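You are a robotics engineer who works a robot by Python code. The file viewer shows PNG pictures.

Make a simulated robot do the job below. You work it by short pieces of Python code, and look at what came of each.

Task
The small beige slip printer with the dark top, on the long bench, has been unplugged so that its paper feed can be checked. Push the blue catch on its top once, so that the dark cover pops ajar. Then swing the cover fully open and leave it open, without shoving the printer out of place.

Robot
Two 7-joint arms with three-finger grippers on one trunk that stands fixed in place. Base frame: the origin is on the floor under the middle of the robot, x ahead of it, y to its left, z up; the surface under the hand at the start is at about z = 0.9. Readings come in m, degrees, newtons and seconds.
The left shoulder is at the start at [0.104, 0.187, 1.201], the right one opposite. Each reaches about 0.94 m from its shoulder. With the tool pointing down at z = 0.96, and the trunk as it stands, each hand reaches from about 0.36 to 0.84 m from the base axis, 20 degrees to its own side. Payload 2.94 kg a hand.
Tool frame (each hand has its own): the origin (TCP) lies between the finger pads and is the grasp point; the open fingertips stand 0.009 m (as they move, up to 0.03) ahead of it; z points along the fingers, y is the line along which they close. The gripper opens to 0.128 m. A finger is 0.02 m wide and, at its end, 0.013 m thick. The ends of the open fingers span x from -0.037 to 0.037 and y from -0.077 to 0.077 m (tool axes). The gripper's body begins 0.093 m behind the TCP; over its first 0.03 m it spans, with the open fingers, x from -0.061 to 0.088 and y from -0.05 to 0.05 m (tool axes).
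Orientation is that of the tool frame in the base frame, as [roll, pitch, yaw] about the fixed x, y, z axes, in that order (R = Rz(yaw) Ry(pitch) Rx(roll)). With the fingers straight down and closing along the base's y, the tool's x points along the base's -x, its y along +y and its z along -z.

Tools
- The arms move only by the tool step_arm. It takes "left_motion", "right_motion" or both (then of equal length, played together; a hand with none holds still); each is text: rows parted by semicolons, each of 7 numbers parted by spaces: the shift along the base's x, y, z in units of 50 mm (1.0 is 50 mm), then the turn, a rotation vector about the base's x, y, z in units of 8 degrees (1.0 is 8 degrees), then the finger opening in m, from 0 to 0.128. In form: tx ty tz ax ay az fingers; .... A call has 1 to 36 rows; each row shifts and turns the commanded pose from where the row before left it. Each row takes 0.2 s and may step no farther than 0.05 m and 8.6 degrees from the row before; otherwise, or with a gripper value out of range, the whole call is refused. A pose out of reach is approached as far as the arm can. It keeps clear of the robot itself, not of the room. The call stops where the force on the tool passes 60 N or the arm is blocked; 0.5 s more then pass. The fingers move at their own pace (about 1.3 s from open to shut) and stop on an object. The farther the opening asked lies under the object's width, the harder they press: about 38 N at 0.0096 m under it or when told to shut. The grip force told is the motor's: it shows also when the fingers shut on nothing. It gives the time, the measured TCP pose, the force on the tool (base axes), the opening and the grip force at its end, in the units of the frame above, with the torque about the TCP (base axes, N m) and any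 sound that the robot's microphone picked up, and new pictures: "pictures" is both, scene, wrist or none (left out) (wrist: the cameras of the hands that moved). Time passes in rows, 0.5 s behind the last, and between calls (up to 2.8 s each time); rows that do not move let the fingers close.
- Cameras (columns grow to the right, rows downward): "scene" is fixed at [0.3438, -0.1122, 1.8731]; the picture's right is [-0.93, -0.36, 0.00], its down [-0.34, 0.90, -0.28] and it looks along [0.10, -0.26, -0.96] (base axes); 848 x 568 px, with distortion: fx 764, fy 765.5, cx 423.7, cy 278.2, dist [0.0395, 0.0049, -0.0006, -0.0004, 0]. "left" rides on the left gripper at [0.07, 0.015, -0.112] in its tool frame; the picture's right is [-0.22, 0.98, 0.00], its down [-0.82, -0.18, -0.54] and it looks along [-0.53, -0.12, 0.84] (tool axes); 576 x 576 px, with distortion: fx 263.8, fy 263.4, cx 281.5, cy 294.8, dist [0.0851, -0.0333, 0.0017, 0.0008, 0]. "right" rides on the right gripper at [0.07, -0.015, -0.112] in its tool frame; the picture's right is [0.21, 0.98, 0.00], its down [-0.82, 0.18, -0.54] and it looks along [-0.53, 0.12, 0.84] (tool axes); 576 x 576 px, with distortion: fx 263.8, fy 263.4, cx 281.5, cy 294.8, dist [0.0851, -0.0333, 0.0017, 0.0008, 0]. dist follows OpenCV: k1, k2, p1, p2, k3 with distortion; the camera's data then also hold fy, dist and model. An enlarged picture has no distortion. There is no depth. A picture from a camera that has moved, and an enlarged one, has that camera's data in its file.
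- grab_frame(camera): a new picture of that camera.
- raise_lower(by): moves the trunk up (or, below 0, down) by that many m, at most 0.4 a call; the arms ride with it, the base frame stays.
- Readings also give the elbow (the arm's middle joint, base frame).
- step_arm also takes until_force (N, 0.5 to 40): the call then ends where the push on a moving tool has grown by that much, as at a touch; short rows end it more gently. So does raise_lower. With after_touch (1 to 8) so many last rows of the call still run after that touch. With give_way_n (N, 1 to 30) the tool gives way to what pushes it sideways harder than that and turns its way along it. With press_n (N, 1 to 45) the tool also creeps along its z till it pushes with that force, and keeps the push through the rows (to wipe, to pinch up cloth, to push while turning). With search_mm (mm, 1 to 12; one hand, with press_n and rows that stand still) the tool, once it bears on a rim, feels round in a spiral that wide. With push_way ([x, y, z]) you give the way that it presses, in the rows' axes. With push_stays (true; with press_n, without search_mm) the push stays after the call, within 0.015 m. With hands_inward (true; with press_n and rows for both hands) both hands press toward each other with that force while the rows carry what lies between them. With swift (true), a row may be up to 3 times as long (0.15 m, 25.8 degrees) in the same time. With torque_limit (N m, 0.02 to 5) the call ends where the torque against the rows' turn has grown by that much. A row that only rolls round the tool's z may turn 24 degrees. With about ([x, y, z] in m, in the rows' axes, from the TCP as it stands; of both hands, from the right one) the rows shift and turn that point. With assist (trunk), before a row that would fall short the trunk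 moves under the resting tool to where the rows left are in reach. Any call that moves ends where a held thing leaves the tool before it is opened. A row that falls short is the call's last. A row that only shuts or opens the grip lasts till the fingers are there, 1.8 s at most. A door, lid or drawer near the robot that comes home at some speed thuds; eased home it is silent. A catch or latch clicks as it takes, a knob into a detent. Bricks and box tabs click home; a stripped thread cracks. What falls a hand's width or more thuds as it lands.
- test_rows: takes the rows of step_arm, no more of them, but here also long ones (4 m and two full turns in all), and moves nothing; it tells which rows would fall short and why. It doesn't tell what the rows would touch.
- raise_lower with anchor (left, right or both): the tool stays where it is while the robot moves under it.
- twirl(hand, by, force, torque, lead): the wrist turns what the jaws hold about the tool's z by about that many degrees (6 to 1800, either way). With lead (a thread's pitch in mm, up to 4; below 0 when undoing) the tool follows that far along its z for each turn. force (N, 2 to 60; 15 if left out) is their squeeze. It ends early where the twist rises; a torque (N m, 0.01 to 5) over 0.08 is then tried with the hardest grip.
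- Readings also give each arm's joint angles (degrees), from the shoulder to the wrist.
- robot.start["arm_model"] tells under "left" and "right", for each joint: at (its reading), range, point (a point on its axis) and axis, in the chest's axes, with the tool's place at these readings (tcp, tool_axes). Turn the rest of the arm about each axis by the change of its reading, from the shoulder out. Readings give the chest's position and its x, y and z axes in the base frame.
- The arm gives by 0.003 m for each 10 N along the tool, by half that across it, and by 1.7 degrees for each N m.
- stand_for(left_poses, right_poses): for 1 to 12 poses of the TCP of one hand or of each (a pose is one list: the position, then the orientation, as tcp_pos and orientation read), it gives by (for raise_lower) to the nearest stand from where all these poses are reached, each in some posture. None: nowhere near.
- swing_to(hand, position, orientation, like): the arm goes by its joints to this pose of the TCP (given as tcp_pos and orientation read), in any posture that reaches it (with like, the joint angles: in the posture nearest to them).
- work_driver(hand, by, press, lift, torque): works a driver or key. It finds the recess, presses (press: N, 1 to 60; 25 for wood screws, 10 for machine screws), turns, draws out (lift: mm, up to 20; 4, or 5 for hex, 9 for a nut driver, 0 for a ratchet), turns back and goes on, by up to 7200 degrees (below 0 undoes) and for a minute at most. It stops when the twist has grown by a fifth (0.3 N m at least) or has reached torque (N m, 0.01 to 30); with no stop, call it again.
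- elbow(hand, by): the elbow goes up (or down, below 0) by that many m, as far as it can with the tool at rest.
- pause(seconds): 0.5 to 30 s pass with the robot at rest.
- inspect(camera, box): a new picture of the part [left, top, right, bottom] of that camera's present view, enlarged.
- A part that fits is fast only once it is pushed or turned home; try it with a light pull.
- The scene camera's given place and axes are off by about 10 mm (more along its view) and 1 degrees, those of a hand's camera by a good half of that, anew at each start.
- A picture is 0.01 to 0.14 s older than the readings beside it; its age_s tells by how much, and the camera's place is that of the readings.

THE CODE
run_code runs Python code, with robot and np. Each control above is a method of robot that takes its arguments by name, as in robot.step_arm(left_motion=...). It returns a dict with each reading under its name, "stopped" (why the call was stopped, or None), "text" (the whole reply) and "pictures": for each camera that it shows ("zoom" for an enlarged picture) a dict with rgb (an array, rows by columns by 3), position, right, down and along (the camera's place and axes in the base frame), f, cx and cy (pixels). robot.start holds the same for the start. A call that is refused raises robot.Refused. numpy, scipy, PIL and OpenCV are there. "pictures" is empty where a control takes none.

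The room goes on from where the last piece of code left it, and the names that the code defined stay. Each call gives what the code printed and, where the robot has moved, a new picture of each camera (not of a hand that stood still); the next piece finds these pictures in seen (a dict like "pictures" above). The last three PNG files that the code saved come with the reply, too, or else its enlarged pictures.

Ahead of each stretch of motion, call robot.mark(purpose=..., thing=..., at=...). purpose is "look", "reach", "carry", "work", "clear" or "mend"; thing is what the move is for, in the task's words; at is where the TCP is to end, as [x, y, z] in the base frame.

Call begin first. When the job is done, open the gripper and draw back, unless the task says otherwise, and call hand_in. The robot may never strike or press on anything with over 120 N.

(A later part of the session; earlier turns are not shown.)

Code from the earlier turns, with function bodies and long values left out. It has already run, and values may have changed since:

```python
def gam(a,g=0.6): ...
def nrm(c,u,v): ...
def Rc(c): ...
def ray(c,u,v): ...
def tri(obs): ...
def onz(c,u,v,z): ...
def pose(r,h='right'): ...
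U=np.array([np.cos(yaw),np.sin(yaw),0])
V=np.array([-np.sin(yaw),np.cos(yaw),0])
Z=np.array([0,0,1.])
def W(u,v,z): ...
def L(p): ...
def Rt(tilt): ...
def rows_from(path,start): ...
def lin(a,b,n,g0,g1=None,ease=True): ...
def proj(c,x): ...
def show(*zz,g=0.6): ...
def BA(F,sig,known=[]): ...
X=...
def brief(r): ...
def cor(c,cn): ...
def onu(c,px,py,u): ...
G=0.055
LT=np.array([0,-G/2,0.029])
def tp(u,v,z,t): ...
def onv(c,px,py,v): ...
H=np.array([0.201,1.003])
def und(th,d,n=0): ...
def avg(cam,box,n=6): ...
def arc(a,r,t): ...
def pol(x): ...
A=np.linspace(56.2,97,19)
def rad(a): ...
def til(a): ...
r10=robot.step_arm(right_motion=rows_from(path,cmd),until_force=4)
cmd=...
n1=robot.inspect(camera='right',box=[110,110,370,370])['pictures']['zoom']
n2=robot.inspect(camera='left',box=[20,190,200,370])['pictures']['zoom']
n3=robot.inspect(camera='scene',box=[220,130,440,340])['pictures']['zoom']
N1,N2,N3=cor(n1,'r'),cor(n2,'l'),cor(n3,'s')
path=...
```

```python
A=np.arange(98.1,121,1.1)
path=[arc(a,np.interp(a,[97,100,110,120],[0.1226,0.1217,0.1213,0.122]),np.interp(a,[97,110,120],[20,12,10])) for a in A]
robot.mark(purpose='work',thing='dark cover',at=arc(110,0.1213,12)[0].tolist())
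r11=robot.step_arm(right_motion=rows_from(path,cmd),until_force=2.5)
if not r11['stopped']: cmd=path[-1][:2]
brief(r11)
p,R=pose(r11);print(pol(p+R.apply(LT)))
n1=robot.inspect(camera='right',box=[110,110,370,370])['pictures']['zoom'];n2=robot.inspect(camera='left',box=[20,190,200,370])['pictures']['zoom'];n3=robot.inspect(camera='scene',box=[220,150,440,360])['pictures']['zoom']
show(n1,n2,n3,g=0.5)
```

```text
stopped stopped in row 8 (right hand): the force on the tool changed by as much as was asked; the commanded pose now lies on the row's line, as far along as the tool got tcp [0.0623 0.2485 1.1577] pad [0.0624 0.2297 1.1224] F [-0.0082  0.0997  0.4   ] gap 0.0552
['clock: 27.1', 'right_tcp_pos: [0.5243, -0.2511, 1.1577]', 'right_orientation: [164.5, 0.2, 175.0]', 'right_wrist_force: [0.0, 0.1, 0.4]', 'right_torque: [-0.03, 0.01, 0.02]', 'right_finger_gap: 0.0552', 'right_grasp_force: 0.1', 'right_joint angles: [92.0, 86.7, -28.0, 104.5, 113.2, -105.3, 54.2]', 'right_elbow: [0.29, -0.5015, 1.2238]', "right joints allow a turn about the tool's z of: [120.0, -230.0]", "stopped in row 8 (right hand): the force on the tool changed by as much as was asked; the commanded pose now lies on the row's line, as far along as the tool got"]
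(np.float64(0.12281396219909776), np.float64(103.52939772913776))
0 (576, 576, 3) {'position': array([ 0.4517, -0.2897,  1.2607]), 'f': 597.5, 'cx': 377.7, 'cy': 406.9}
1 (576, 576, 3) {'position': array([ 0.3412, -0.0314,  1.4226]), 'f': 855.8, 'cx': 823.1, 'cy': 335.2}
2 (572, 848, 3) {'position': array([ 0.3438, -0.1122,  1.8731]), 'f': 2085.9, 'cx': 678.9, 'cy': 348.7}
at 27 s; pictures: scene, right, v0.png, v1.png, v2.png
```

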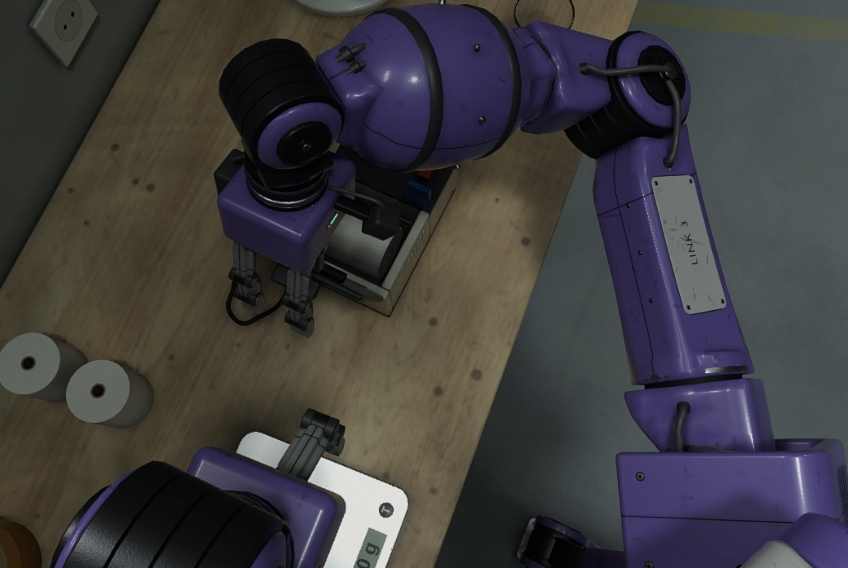

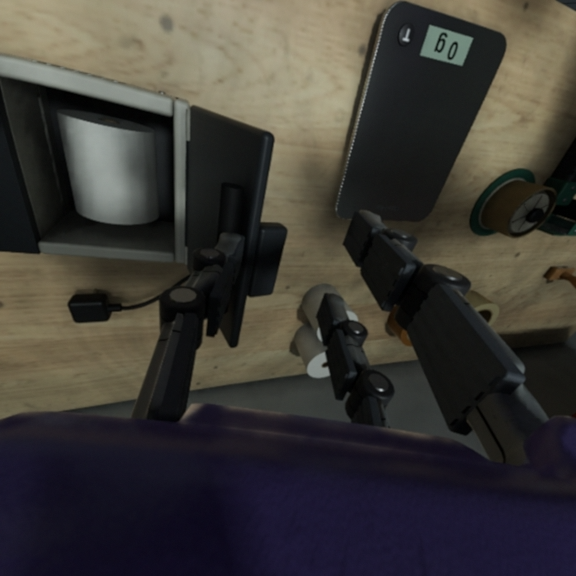

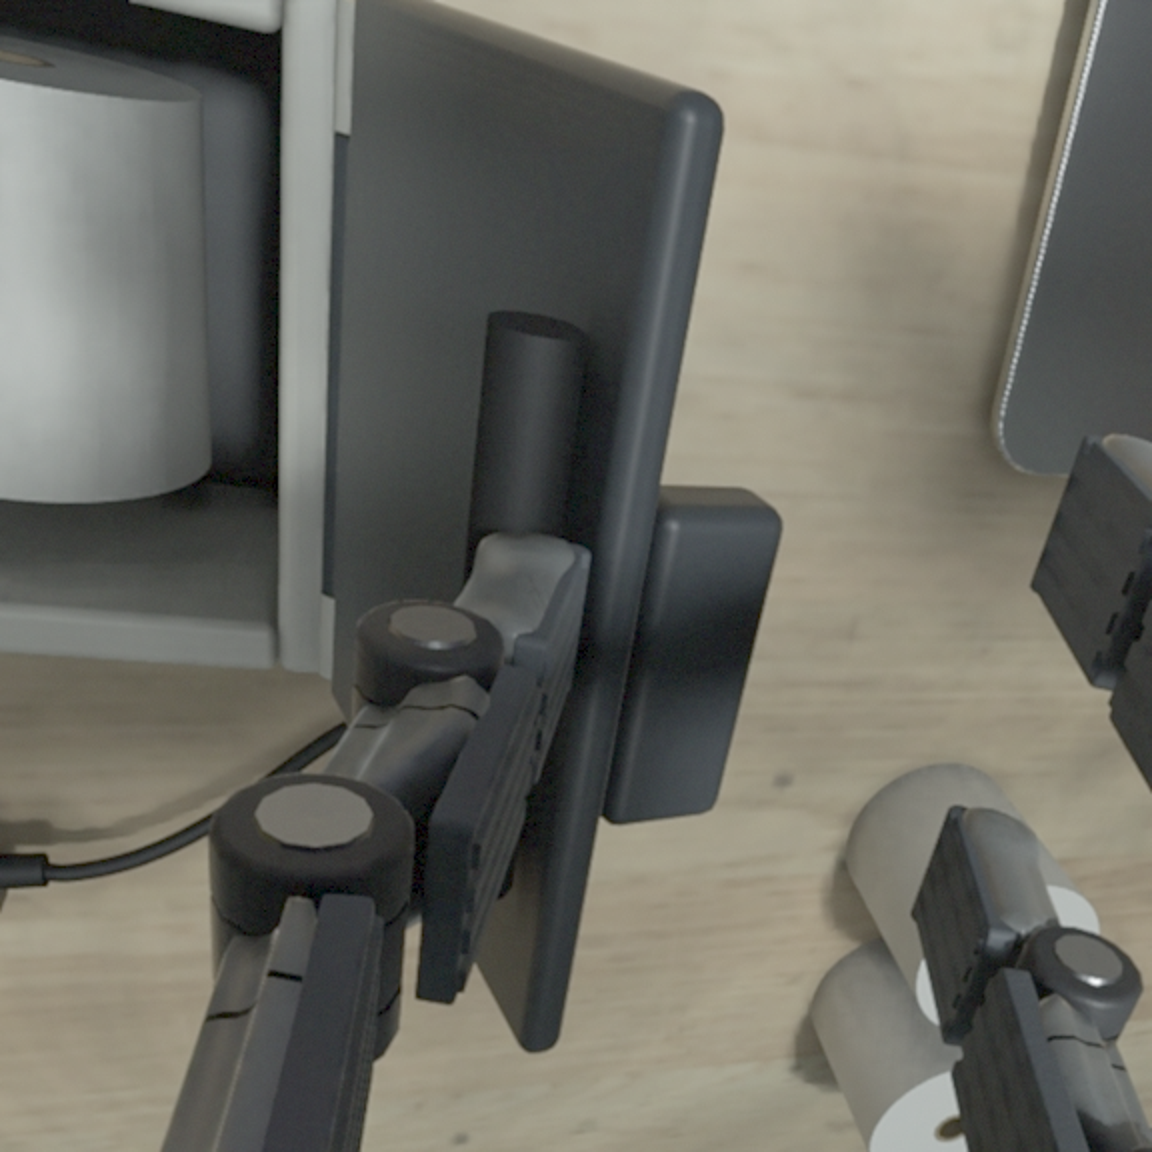

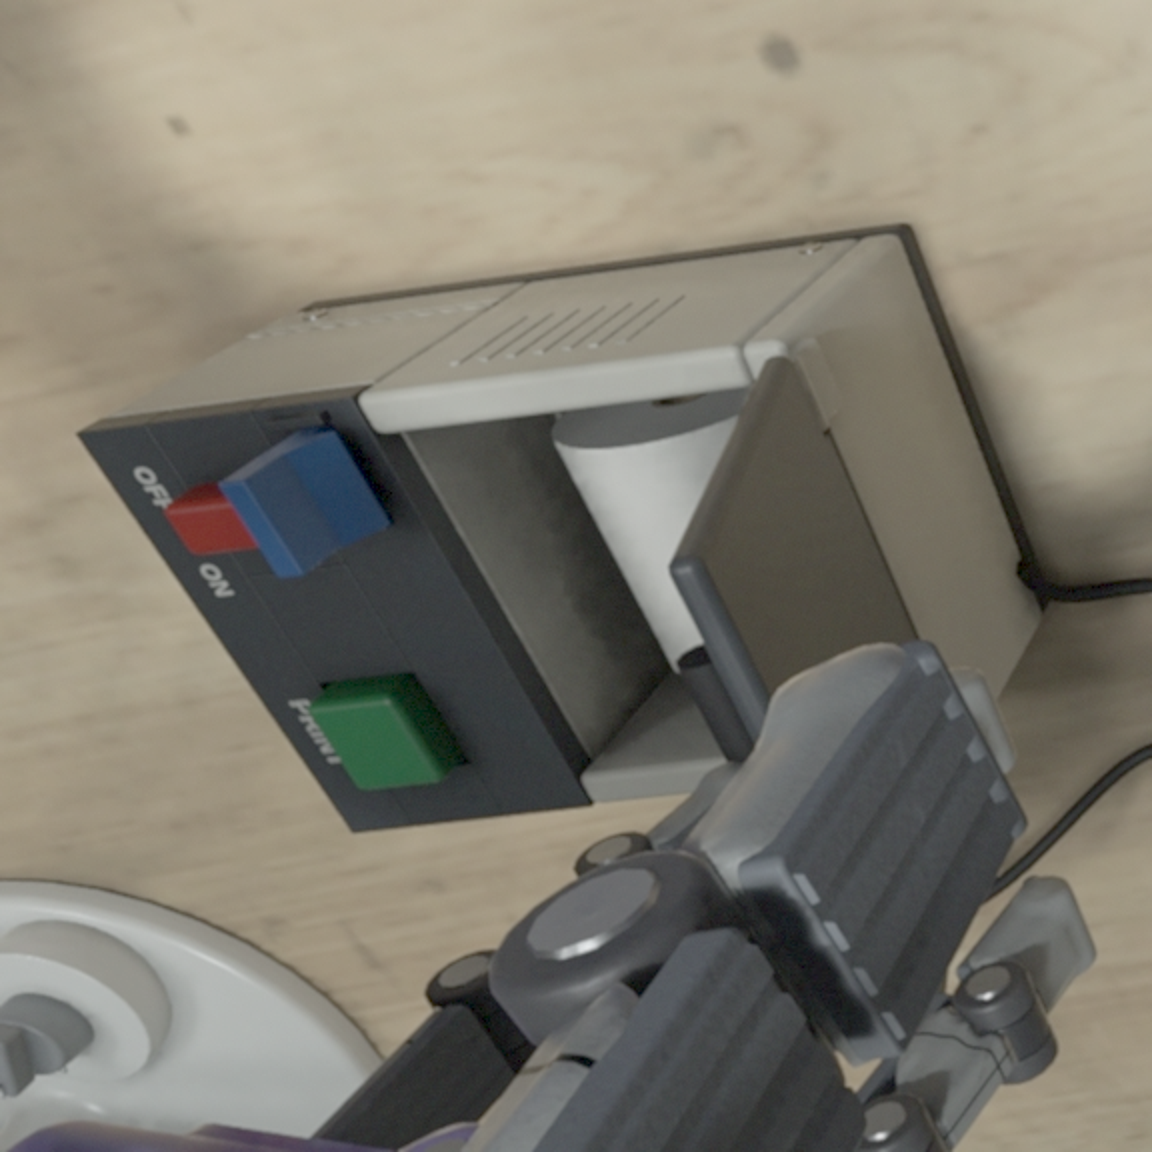

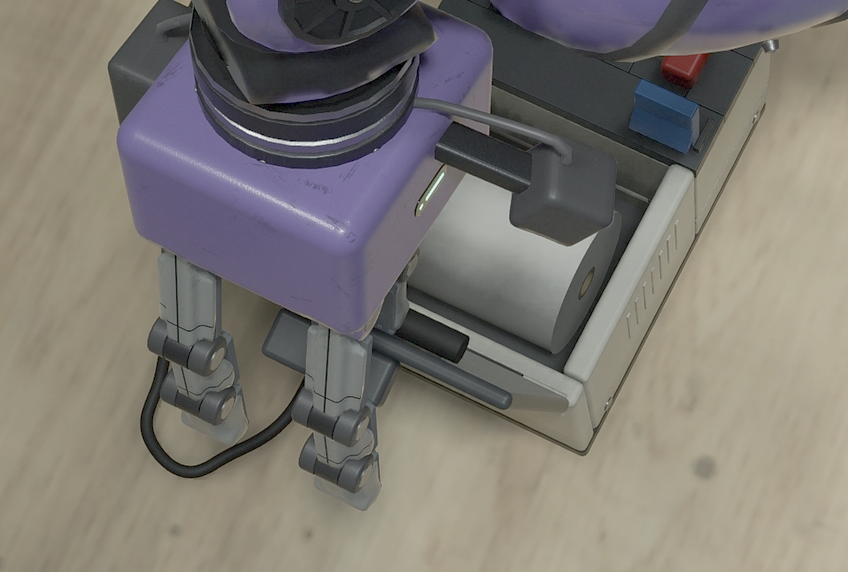

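```python
N1,N2,N3=cor(n1,'r'),cor(n2,'l'),cor(n3,'s')
for n,o in {'near':[(N1,350,47),(N2,341,279.5),(N3,509,400)],'roller':[(N1,269,163.5),(N3,464,349)]}.items():
    x,e=tri(o);print(n,L(x),e,pol(x),'tool',R.inv().apply(x-p))
pp,RR=pose(r10)
print('tip tool',RR.inv().apply(W(0.0519,0.2168,1.1244)-pp),'roller before',RR.inv().apply(W(0.0286,0.2093,1.113)-pp),RR.inv().apply(W(0.001,0.2205,1.1243)-pp))
o1=avg('right',[200,195,280,275],4);show(o1,g=0.45)
```

```text
near [0.0016 0.2339 1.1218] [np.float64(0.8), np.float64(1.0), np.float64(1.7)] (np.float64(0.12328546600018071), np.float64(105.49563790193994)) tool [ 0.0608 -0.0239  0.0304]
roller [0.0289 0.2216 1.1129] [np.float64(0.4), np.float64(0.4)] (np.float64(0.11183763003865746), np.float64(100.63874939180502)) tool [ 0.0335 -0.038   0.0358]
tip tool [ 0.0116 -0.0287  0.0296] roller before [ 0.0349 -0.0397  0.0377] [ 0.0625 -0.0254  0.0308]
0 (576, 576, 3) {'position': array([ 0.4517, -0.2897,  1.2607]), 'f': 1913.6, 'cx': 586.7, 'cy': 718.7}
at 27 s; pictures: v0.png
```

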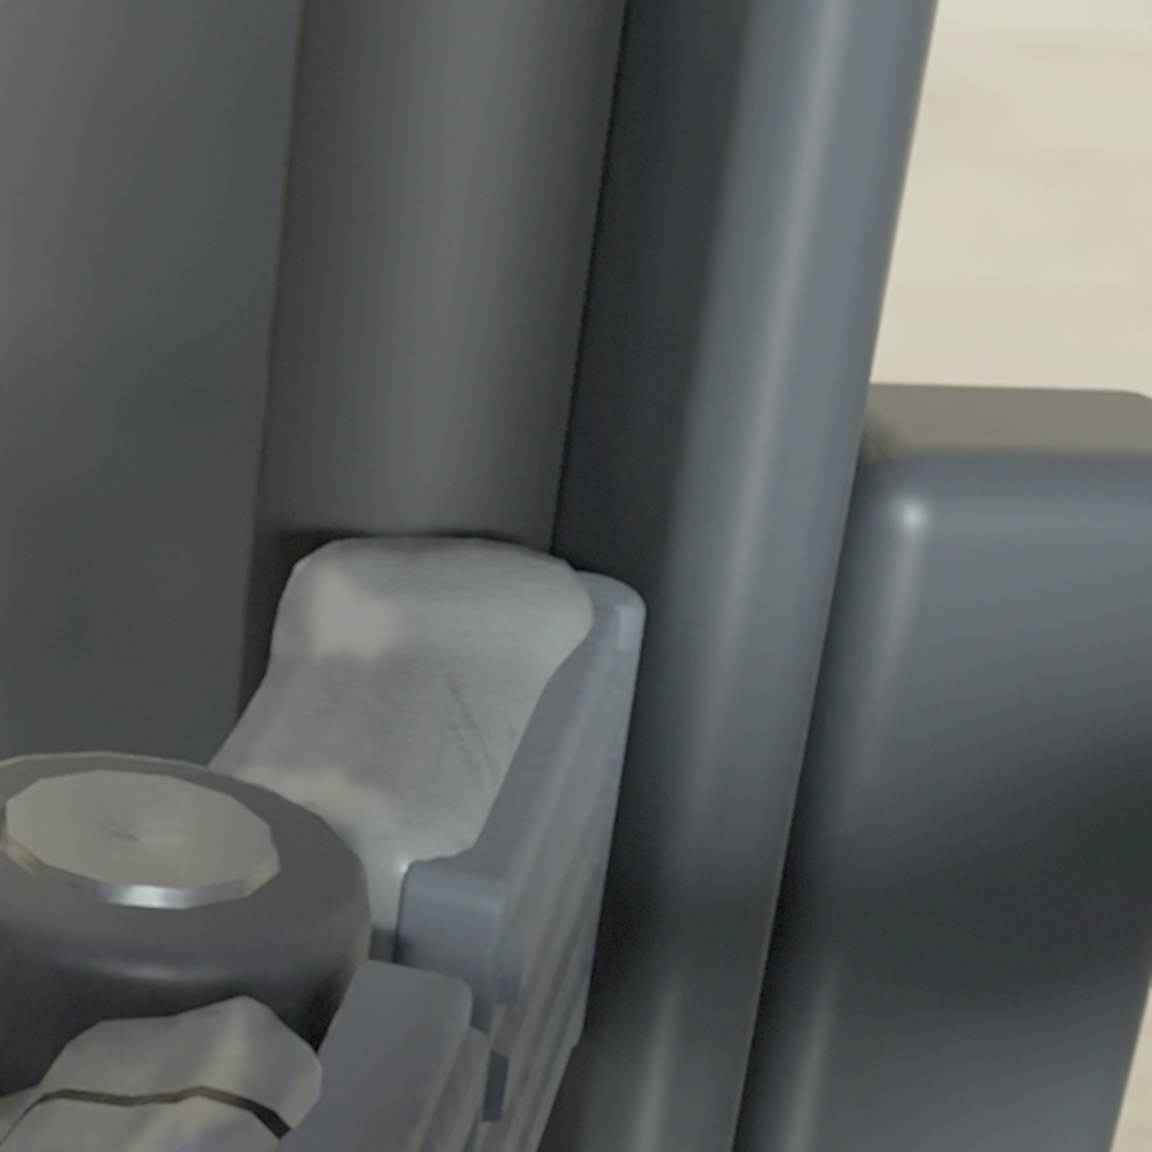

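```python
cmd=arc(103.5,0.1216,16)[:2]
A=np.arange(104.2,120,0.8)
path=[arc(a,np.interp(a,[103.5,104.2,110,120],[0.1216,0.1224,0.1225,0.123]),np.interp(a,[103.5,110,120],[16,9.5,8])) for a in A]
t=robot.test_rows(right_motion=rows_from(path,cmd))['text'];print(t)
if t.startswith('every'):
    robot.mark(purpose='work',thing='dark cover',at=arc(108,0.1225,11)[0].tolist())
    r12=robot.step_arm(right_motion=rows_from(path,cmd),until_force=4)
    if not r12['stopped']: cmd=path[-1][:2]
    brief(r12)
    p,R=pose(r12);print(pol(p+R.apply(LT)))
    n1=robot.inspect(camera='right',box=[110,110,370,370])['pictures']['zoom'];n2=robot.inspect(camera='left',box=[20,190,200,370])['pictures']['zoom'];n3=robot.inspect(camera='scene',box=[220,150,440,360])['pictures']['zoom']
    show(n1,n2,n3,g=0.5)
```

```text
every row is in reach
stopped stopped in row 3 (right hand): the force on the tool changed by as much as was asked; the commanded pose now lies on the row's line, as far along as the tool got tcp [0.0617 0.2488 1.1572] pad [0.0616 0.229  1.1225] F [-0.3577 -0.5311 -0.3   ] gap 0.0552
['clock: 28.2', 'right_tcp_pos: [0.5237, -0.2507, 1.1572]', 'right_orientation: [166.3, -0.1, 175.0]', 'right_wrist_force: [-0.4, -0.5, -0.3]', 'right_torque: [-0.07, -0.01, -0.03]', 'right_finger_gap: 0.0552', 'right_grasp_force: 0.3', 'right_joint angles: [95.3, 87.0, -31.8, 104.8, 113.1, -105.7, 54.8]', 'right_elbow: [0.2937, -0.5006, 1.2318]', "right joints allow a turn about the tool's z of: [120.0, -230.0]", "stopped in row 3 (right hand): the force on the tool changed by as much as was asked; the commanded pose now lies on the row's line, as far along as the tool got"]
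(np.float64(0.12274432630638671), np.float64(103.17791947071095))
0 (576, 576, 3) {'position': array([ 0.4518, -0.2852,  1.2631]), 'f': 597.5, 'cx': 377.7, 'cy': 406.9}
1 (576, 576, 3) {'position': array([ 0.3413, -0.0315,  1.4226]), 'f': 855.8, 'cx': 823.1, 'cy': 335.2}
2 (572, 848, 3) {'position': array([ 0.3438, -0.1122,  1.8731]), 'f': 2085.9, 'cx': 678.9, 'cy': 348.7}
at 28 s; pictures: scene, v0.png, v1.png, v2.png
```

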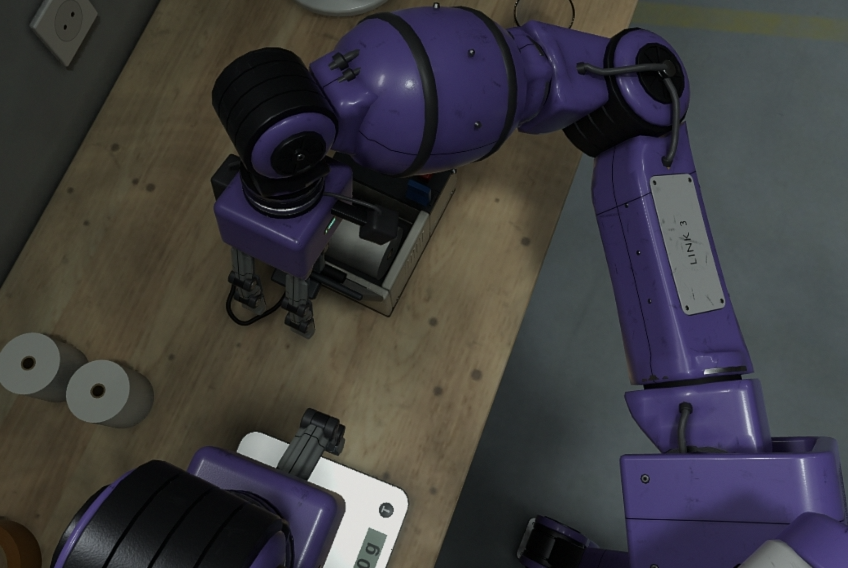

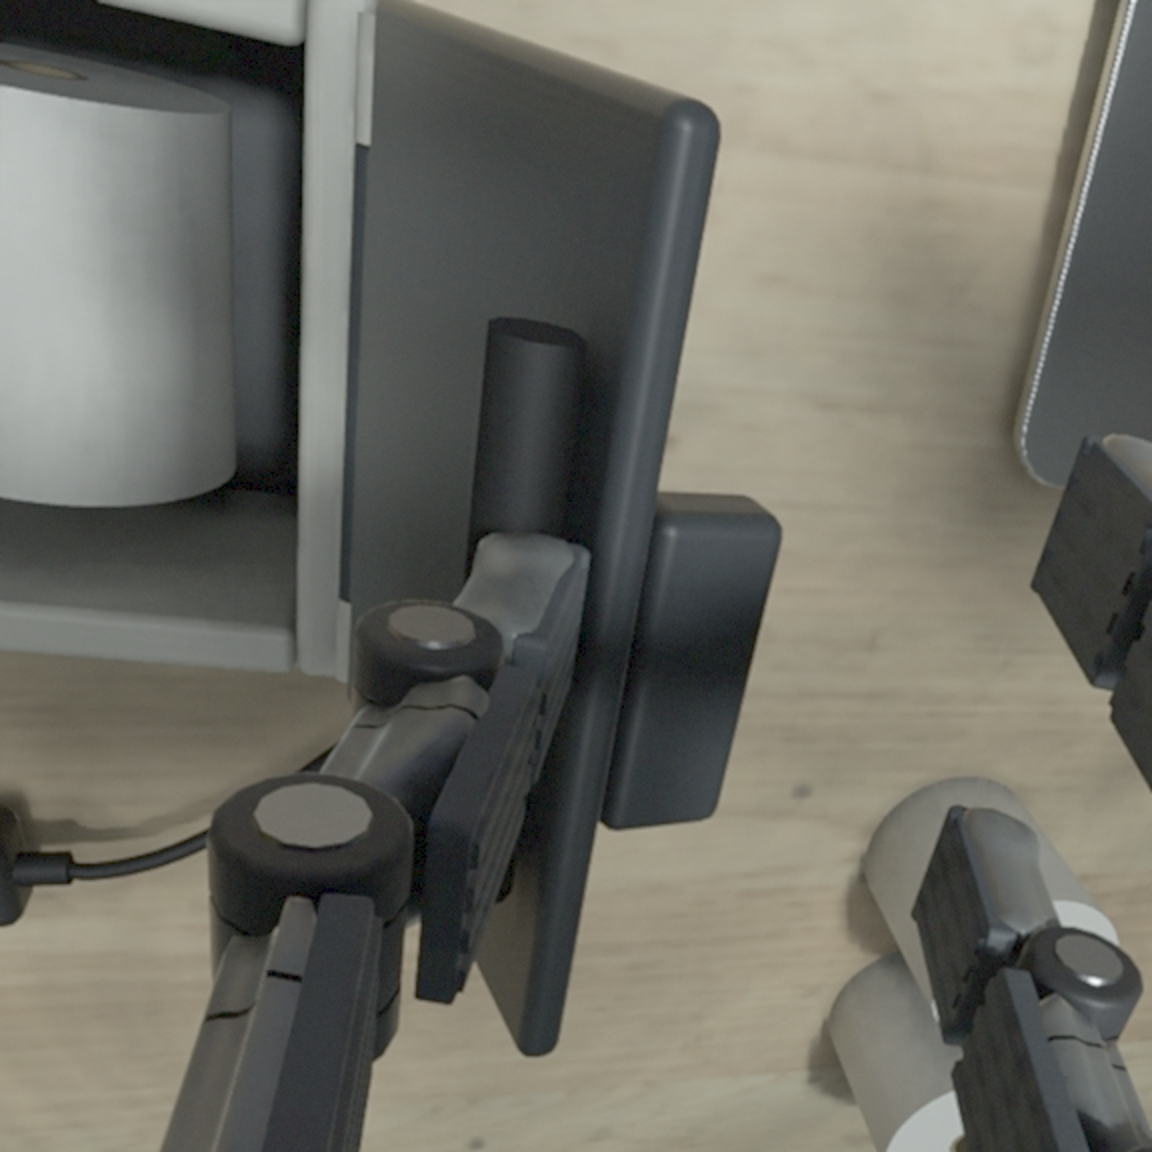

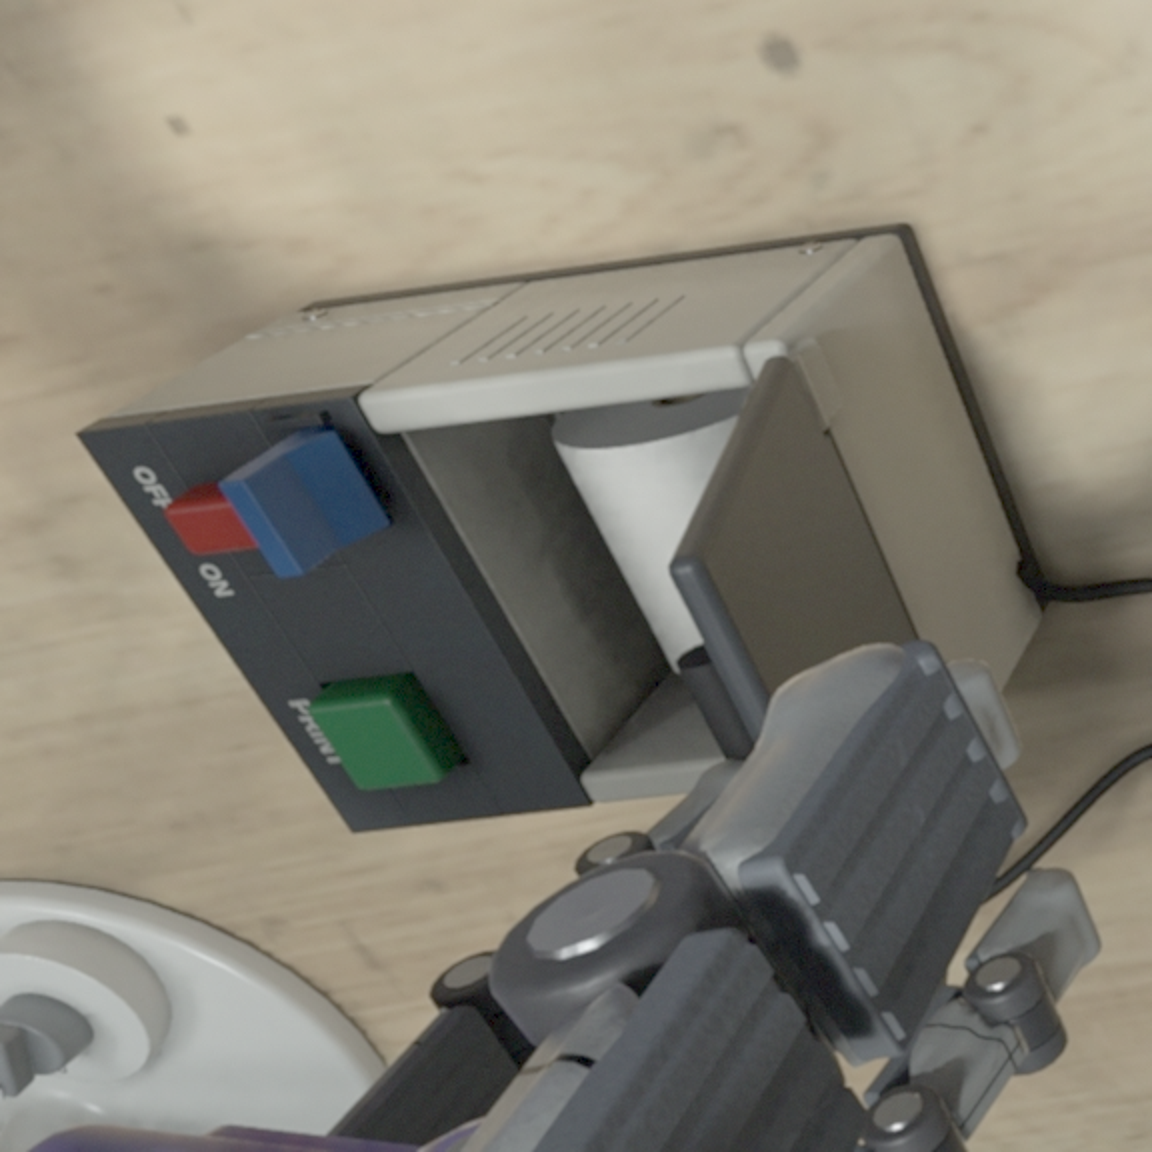

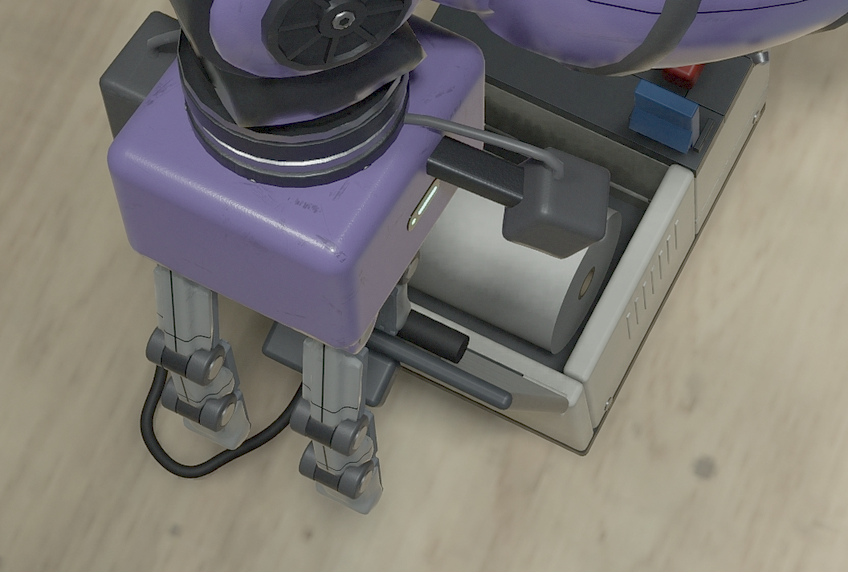

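```python
p,R=pose(r12);cmd=(p,R)
c1=p+0.05*Z-0.02*V;c2=p+0.10*Z-0.16*V-0.05*U
path=[]
for i in range(1,10):
    t=i/9;t=t*t*(3-2*t)
    path.append(((1-t)**2*p+2*t*(1-t)*c1+t*t*c2,R,G if i<3 else 0.128))
t=robot.test_rows(right_motion=rows_from(path,cmd))['text'];print(t)
if t.startswith('every'):
    robot.mark(purpose='clear',thing='dark cover',at=c2.tolist())
    r13=robot.step_arm(right_motion=rows_from(path,cmd));brief(r13)
    n2=robot.inspect(camera='left',box=[20,190,200,370])['pictures']['zoom'];n3=robot.inspect(camera='scene',box=[260,100,480,330])['pictures']['zoom']
    show(n2,n3,g=0.5)
```

```text
right hand would fall short: row 9 (row 9: the arm would meet the robot's body; short by 0.01 m and 0.0 degrees; another posture of the arm reaches the last pose; with assist the robot looks for a place from which the rows are in reach)
at 28 s; pictures: scene
```

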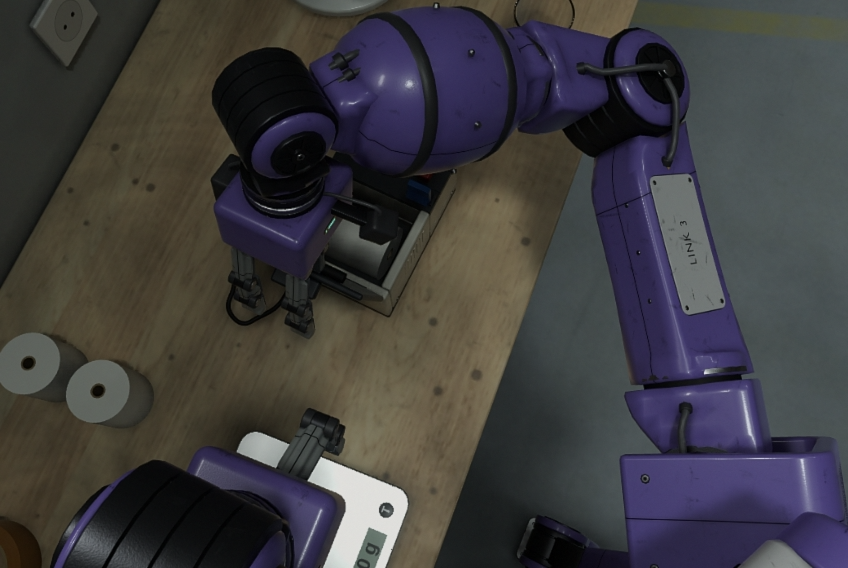

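```python
for dz,du in ((0.07,0.04),(0.06,0.03),(0.05,0.0)):
    c1=p+0.05*Z-0.02*V;c2=p+dz*Z-0.19*V-du*U
    path=[]
    for i in range(1,11):
        t=i/10;t=t*t*(3-2*t)
        path.append(((1-t)**2*p+2*t*(1-t)*c1+t*t*c2,R,G if i<3 else 0.128))
    t=robot.test_rows(right_motion=rows_from(path,cmd))['text'];print(dz,t)
    if t.startswith('every'):
        robot.mark(purpose='clear',thing='dark cover',at=c2.tolist())
        r13=robot.step_arm(right_motion=rows_from(path,cmd));brief(r13)
        n2=robot.inspect(camera='left',box=[20,190,200,370])['pictures']['zoom'];n3=robot.inspect(camera='scene',box=[260,100,480,330])['pictures']['zoom']
        show(n2,n3,g=0.5)
        break
```

```text
0.07 every row is in reach
stopped None tcp [0.0211 0.0595 1.2296] pad [0.0211 0.0397 1.1948] F [ 0.5229 -0.258   0.2   ] gap 0.1277
['clock: 30.6', 'right_tcp_pos: [0.4677, -0.4361, 1.2296]', 'right_orientation: [166.1, 0.0, 175.4]', 'right_wrist_force: [0.5, -0.3, 0.2]', 'right_torque: [0.01, 0.0, -0.03]', 'right_finger_gap: 0.1277', 'right_grasp_force: 0.0', 'right_joint angles: [94.4, 109.2, -35.1, 88.4, 121.4, -113.3, 24.4]', 'right_elbow: [0.1731, -0.5351, 1.2943]', "right joints allow a turn about the tool's z of: [140.0, -190.0]"]
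0 (576, 576, 3) {'position': array([ 0.3414, -0.0315,  1.4225]), 'f': 855.8, 'cx': 823.1, 'cy': 335.2}
1 (572, 848, 3) {'position': array([ 0.3438, -0.1122,  1.8731]), 'f': 1907.5, 'cx': 557.5, 'cy': 442.7}
at 31 s; pictures: scene, right, v0.png, v1.png
```

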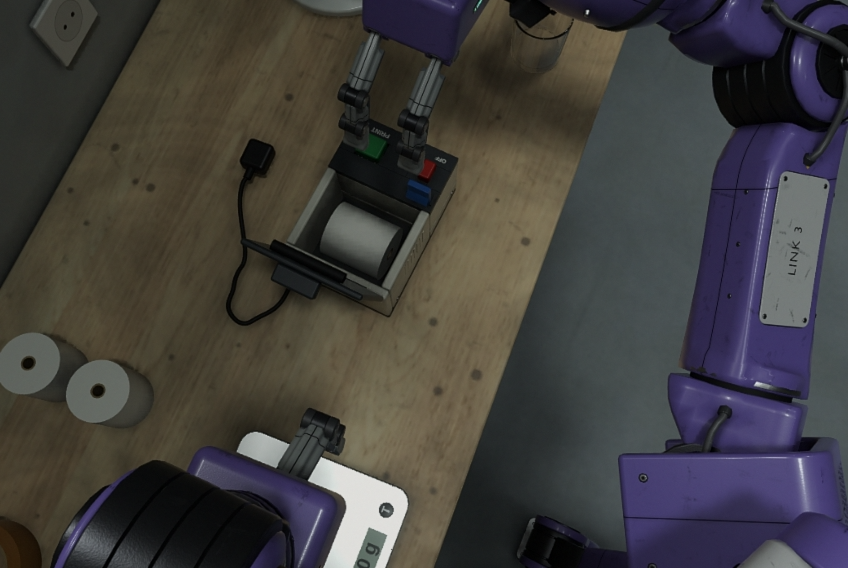

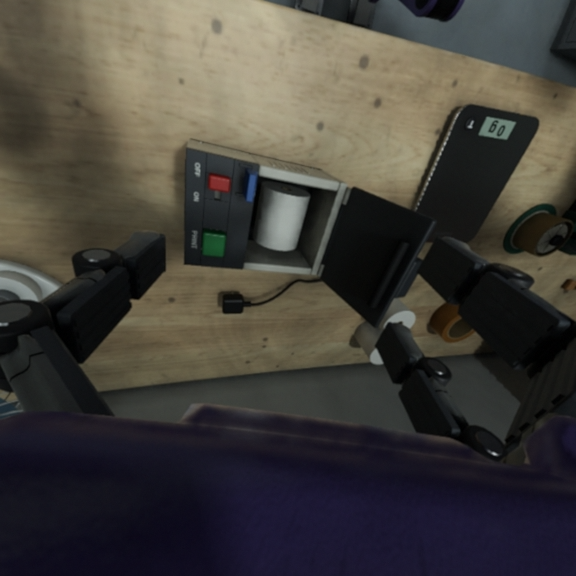

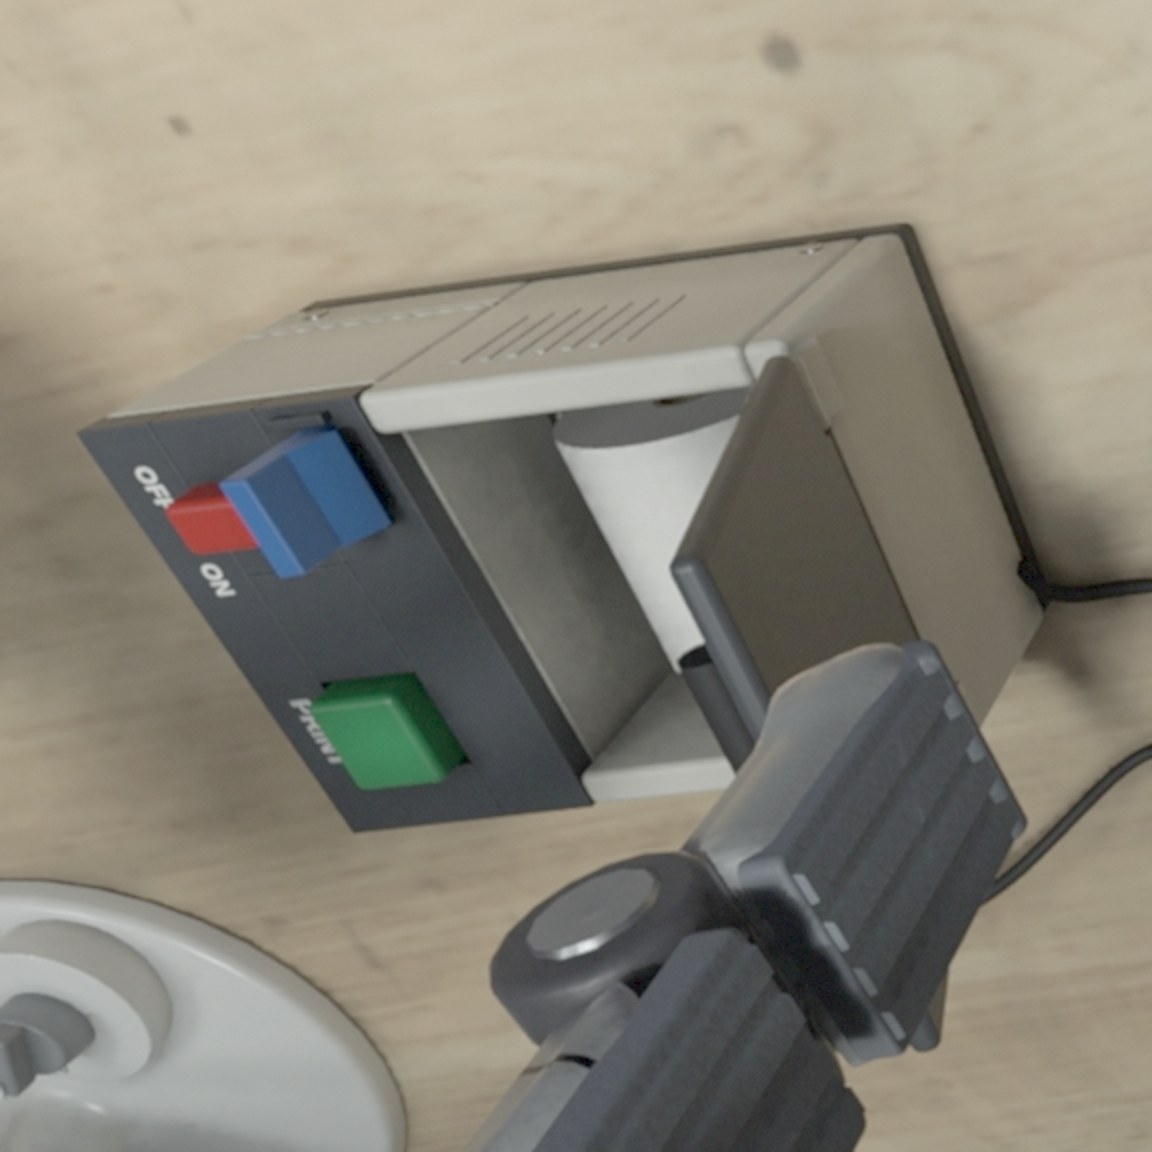

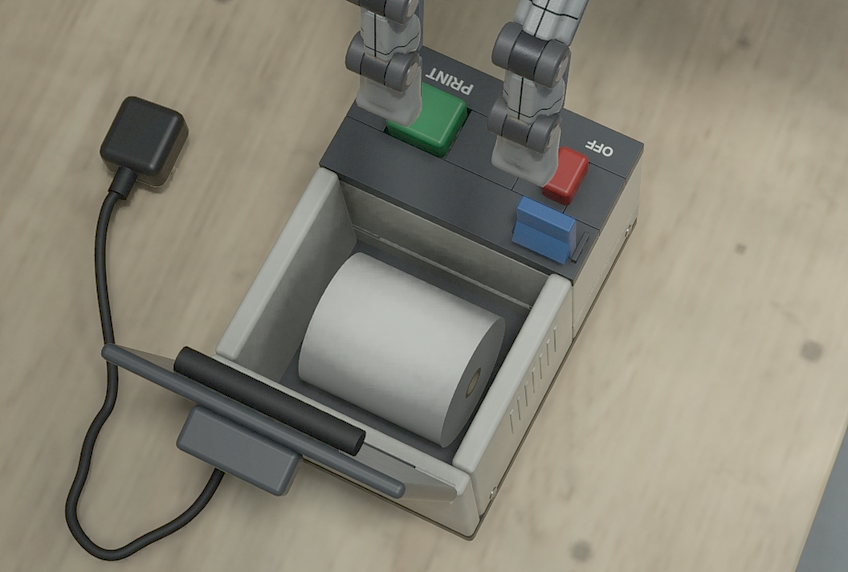

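Request:
hand_in()

```text
Handed in.
```

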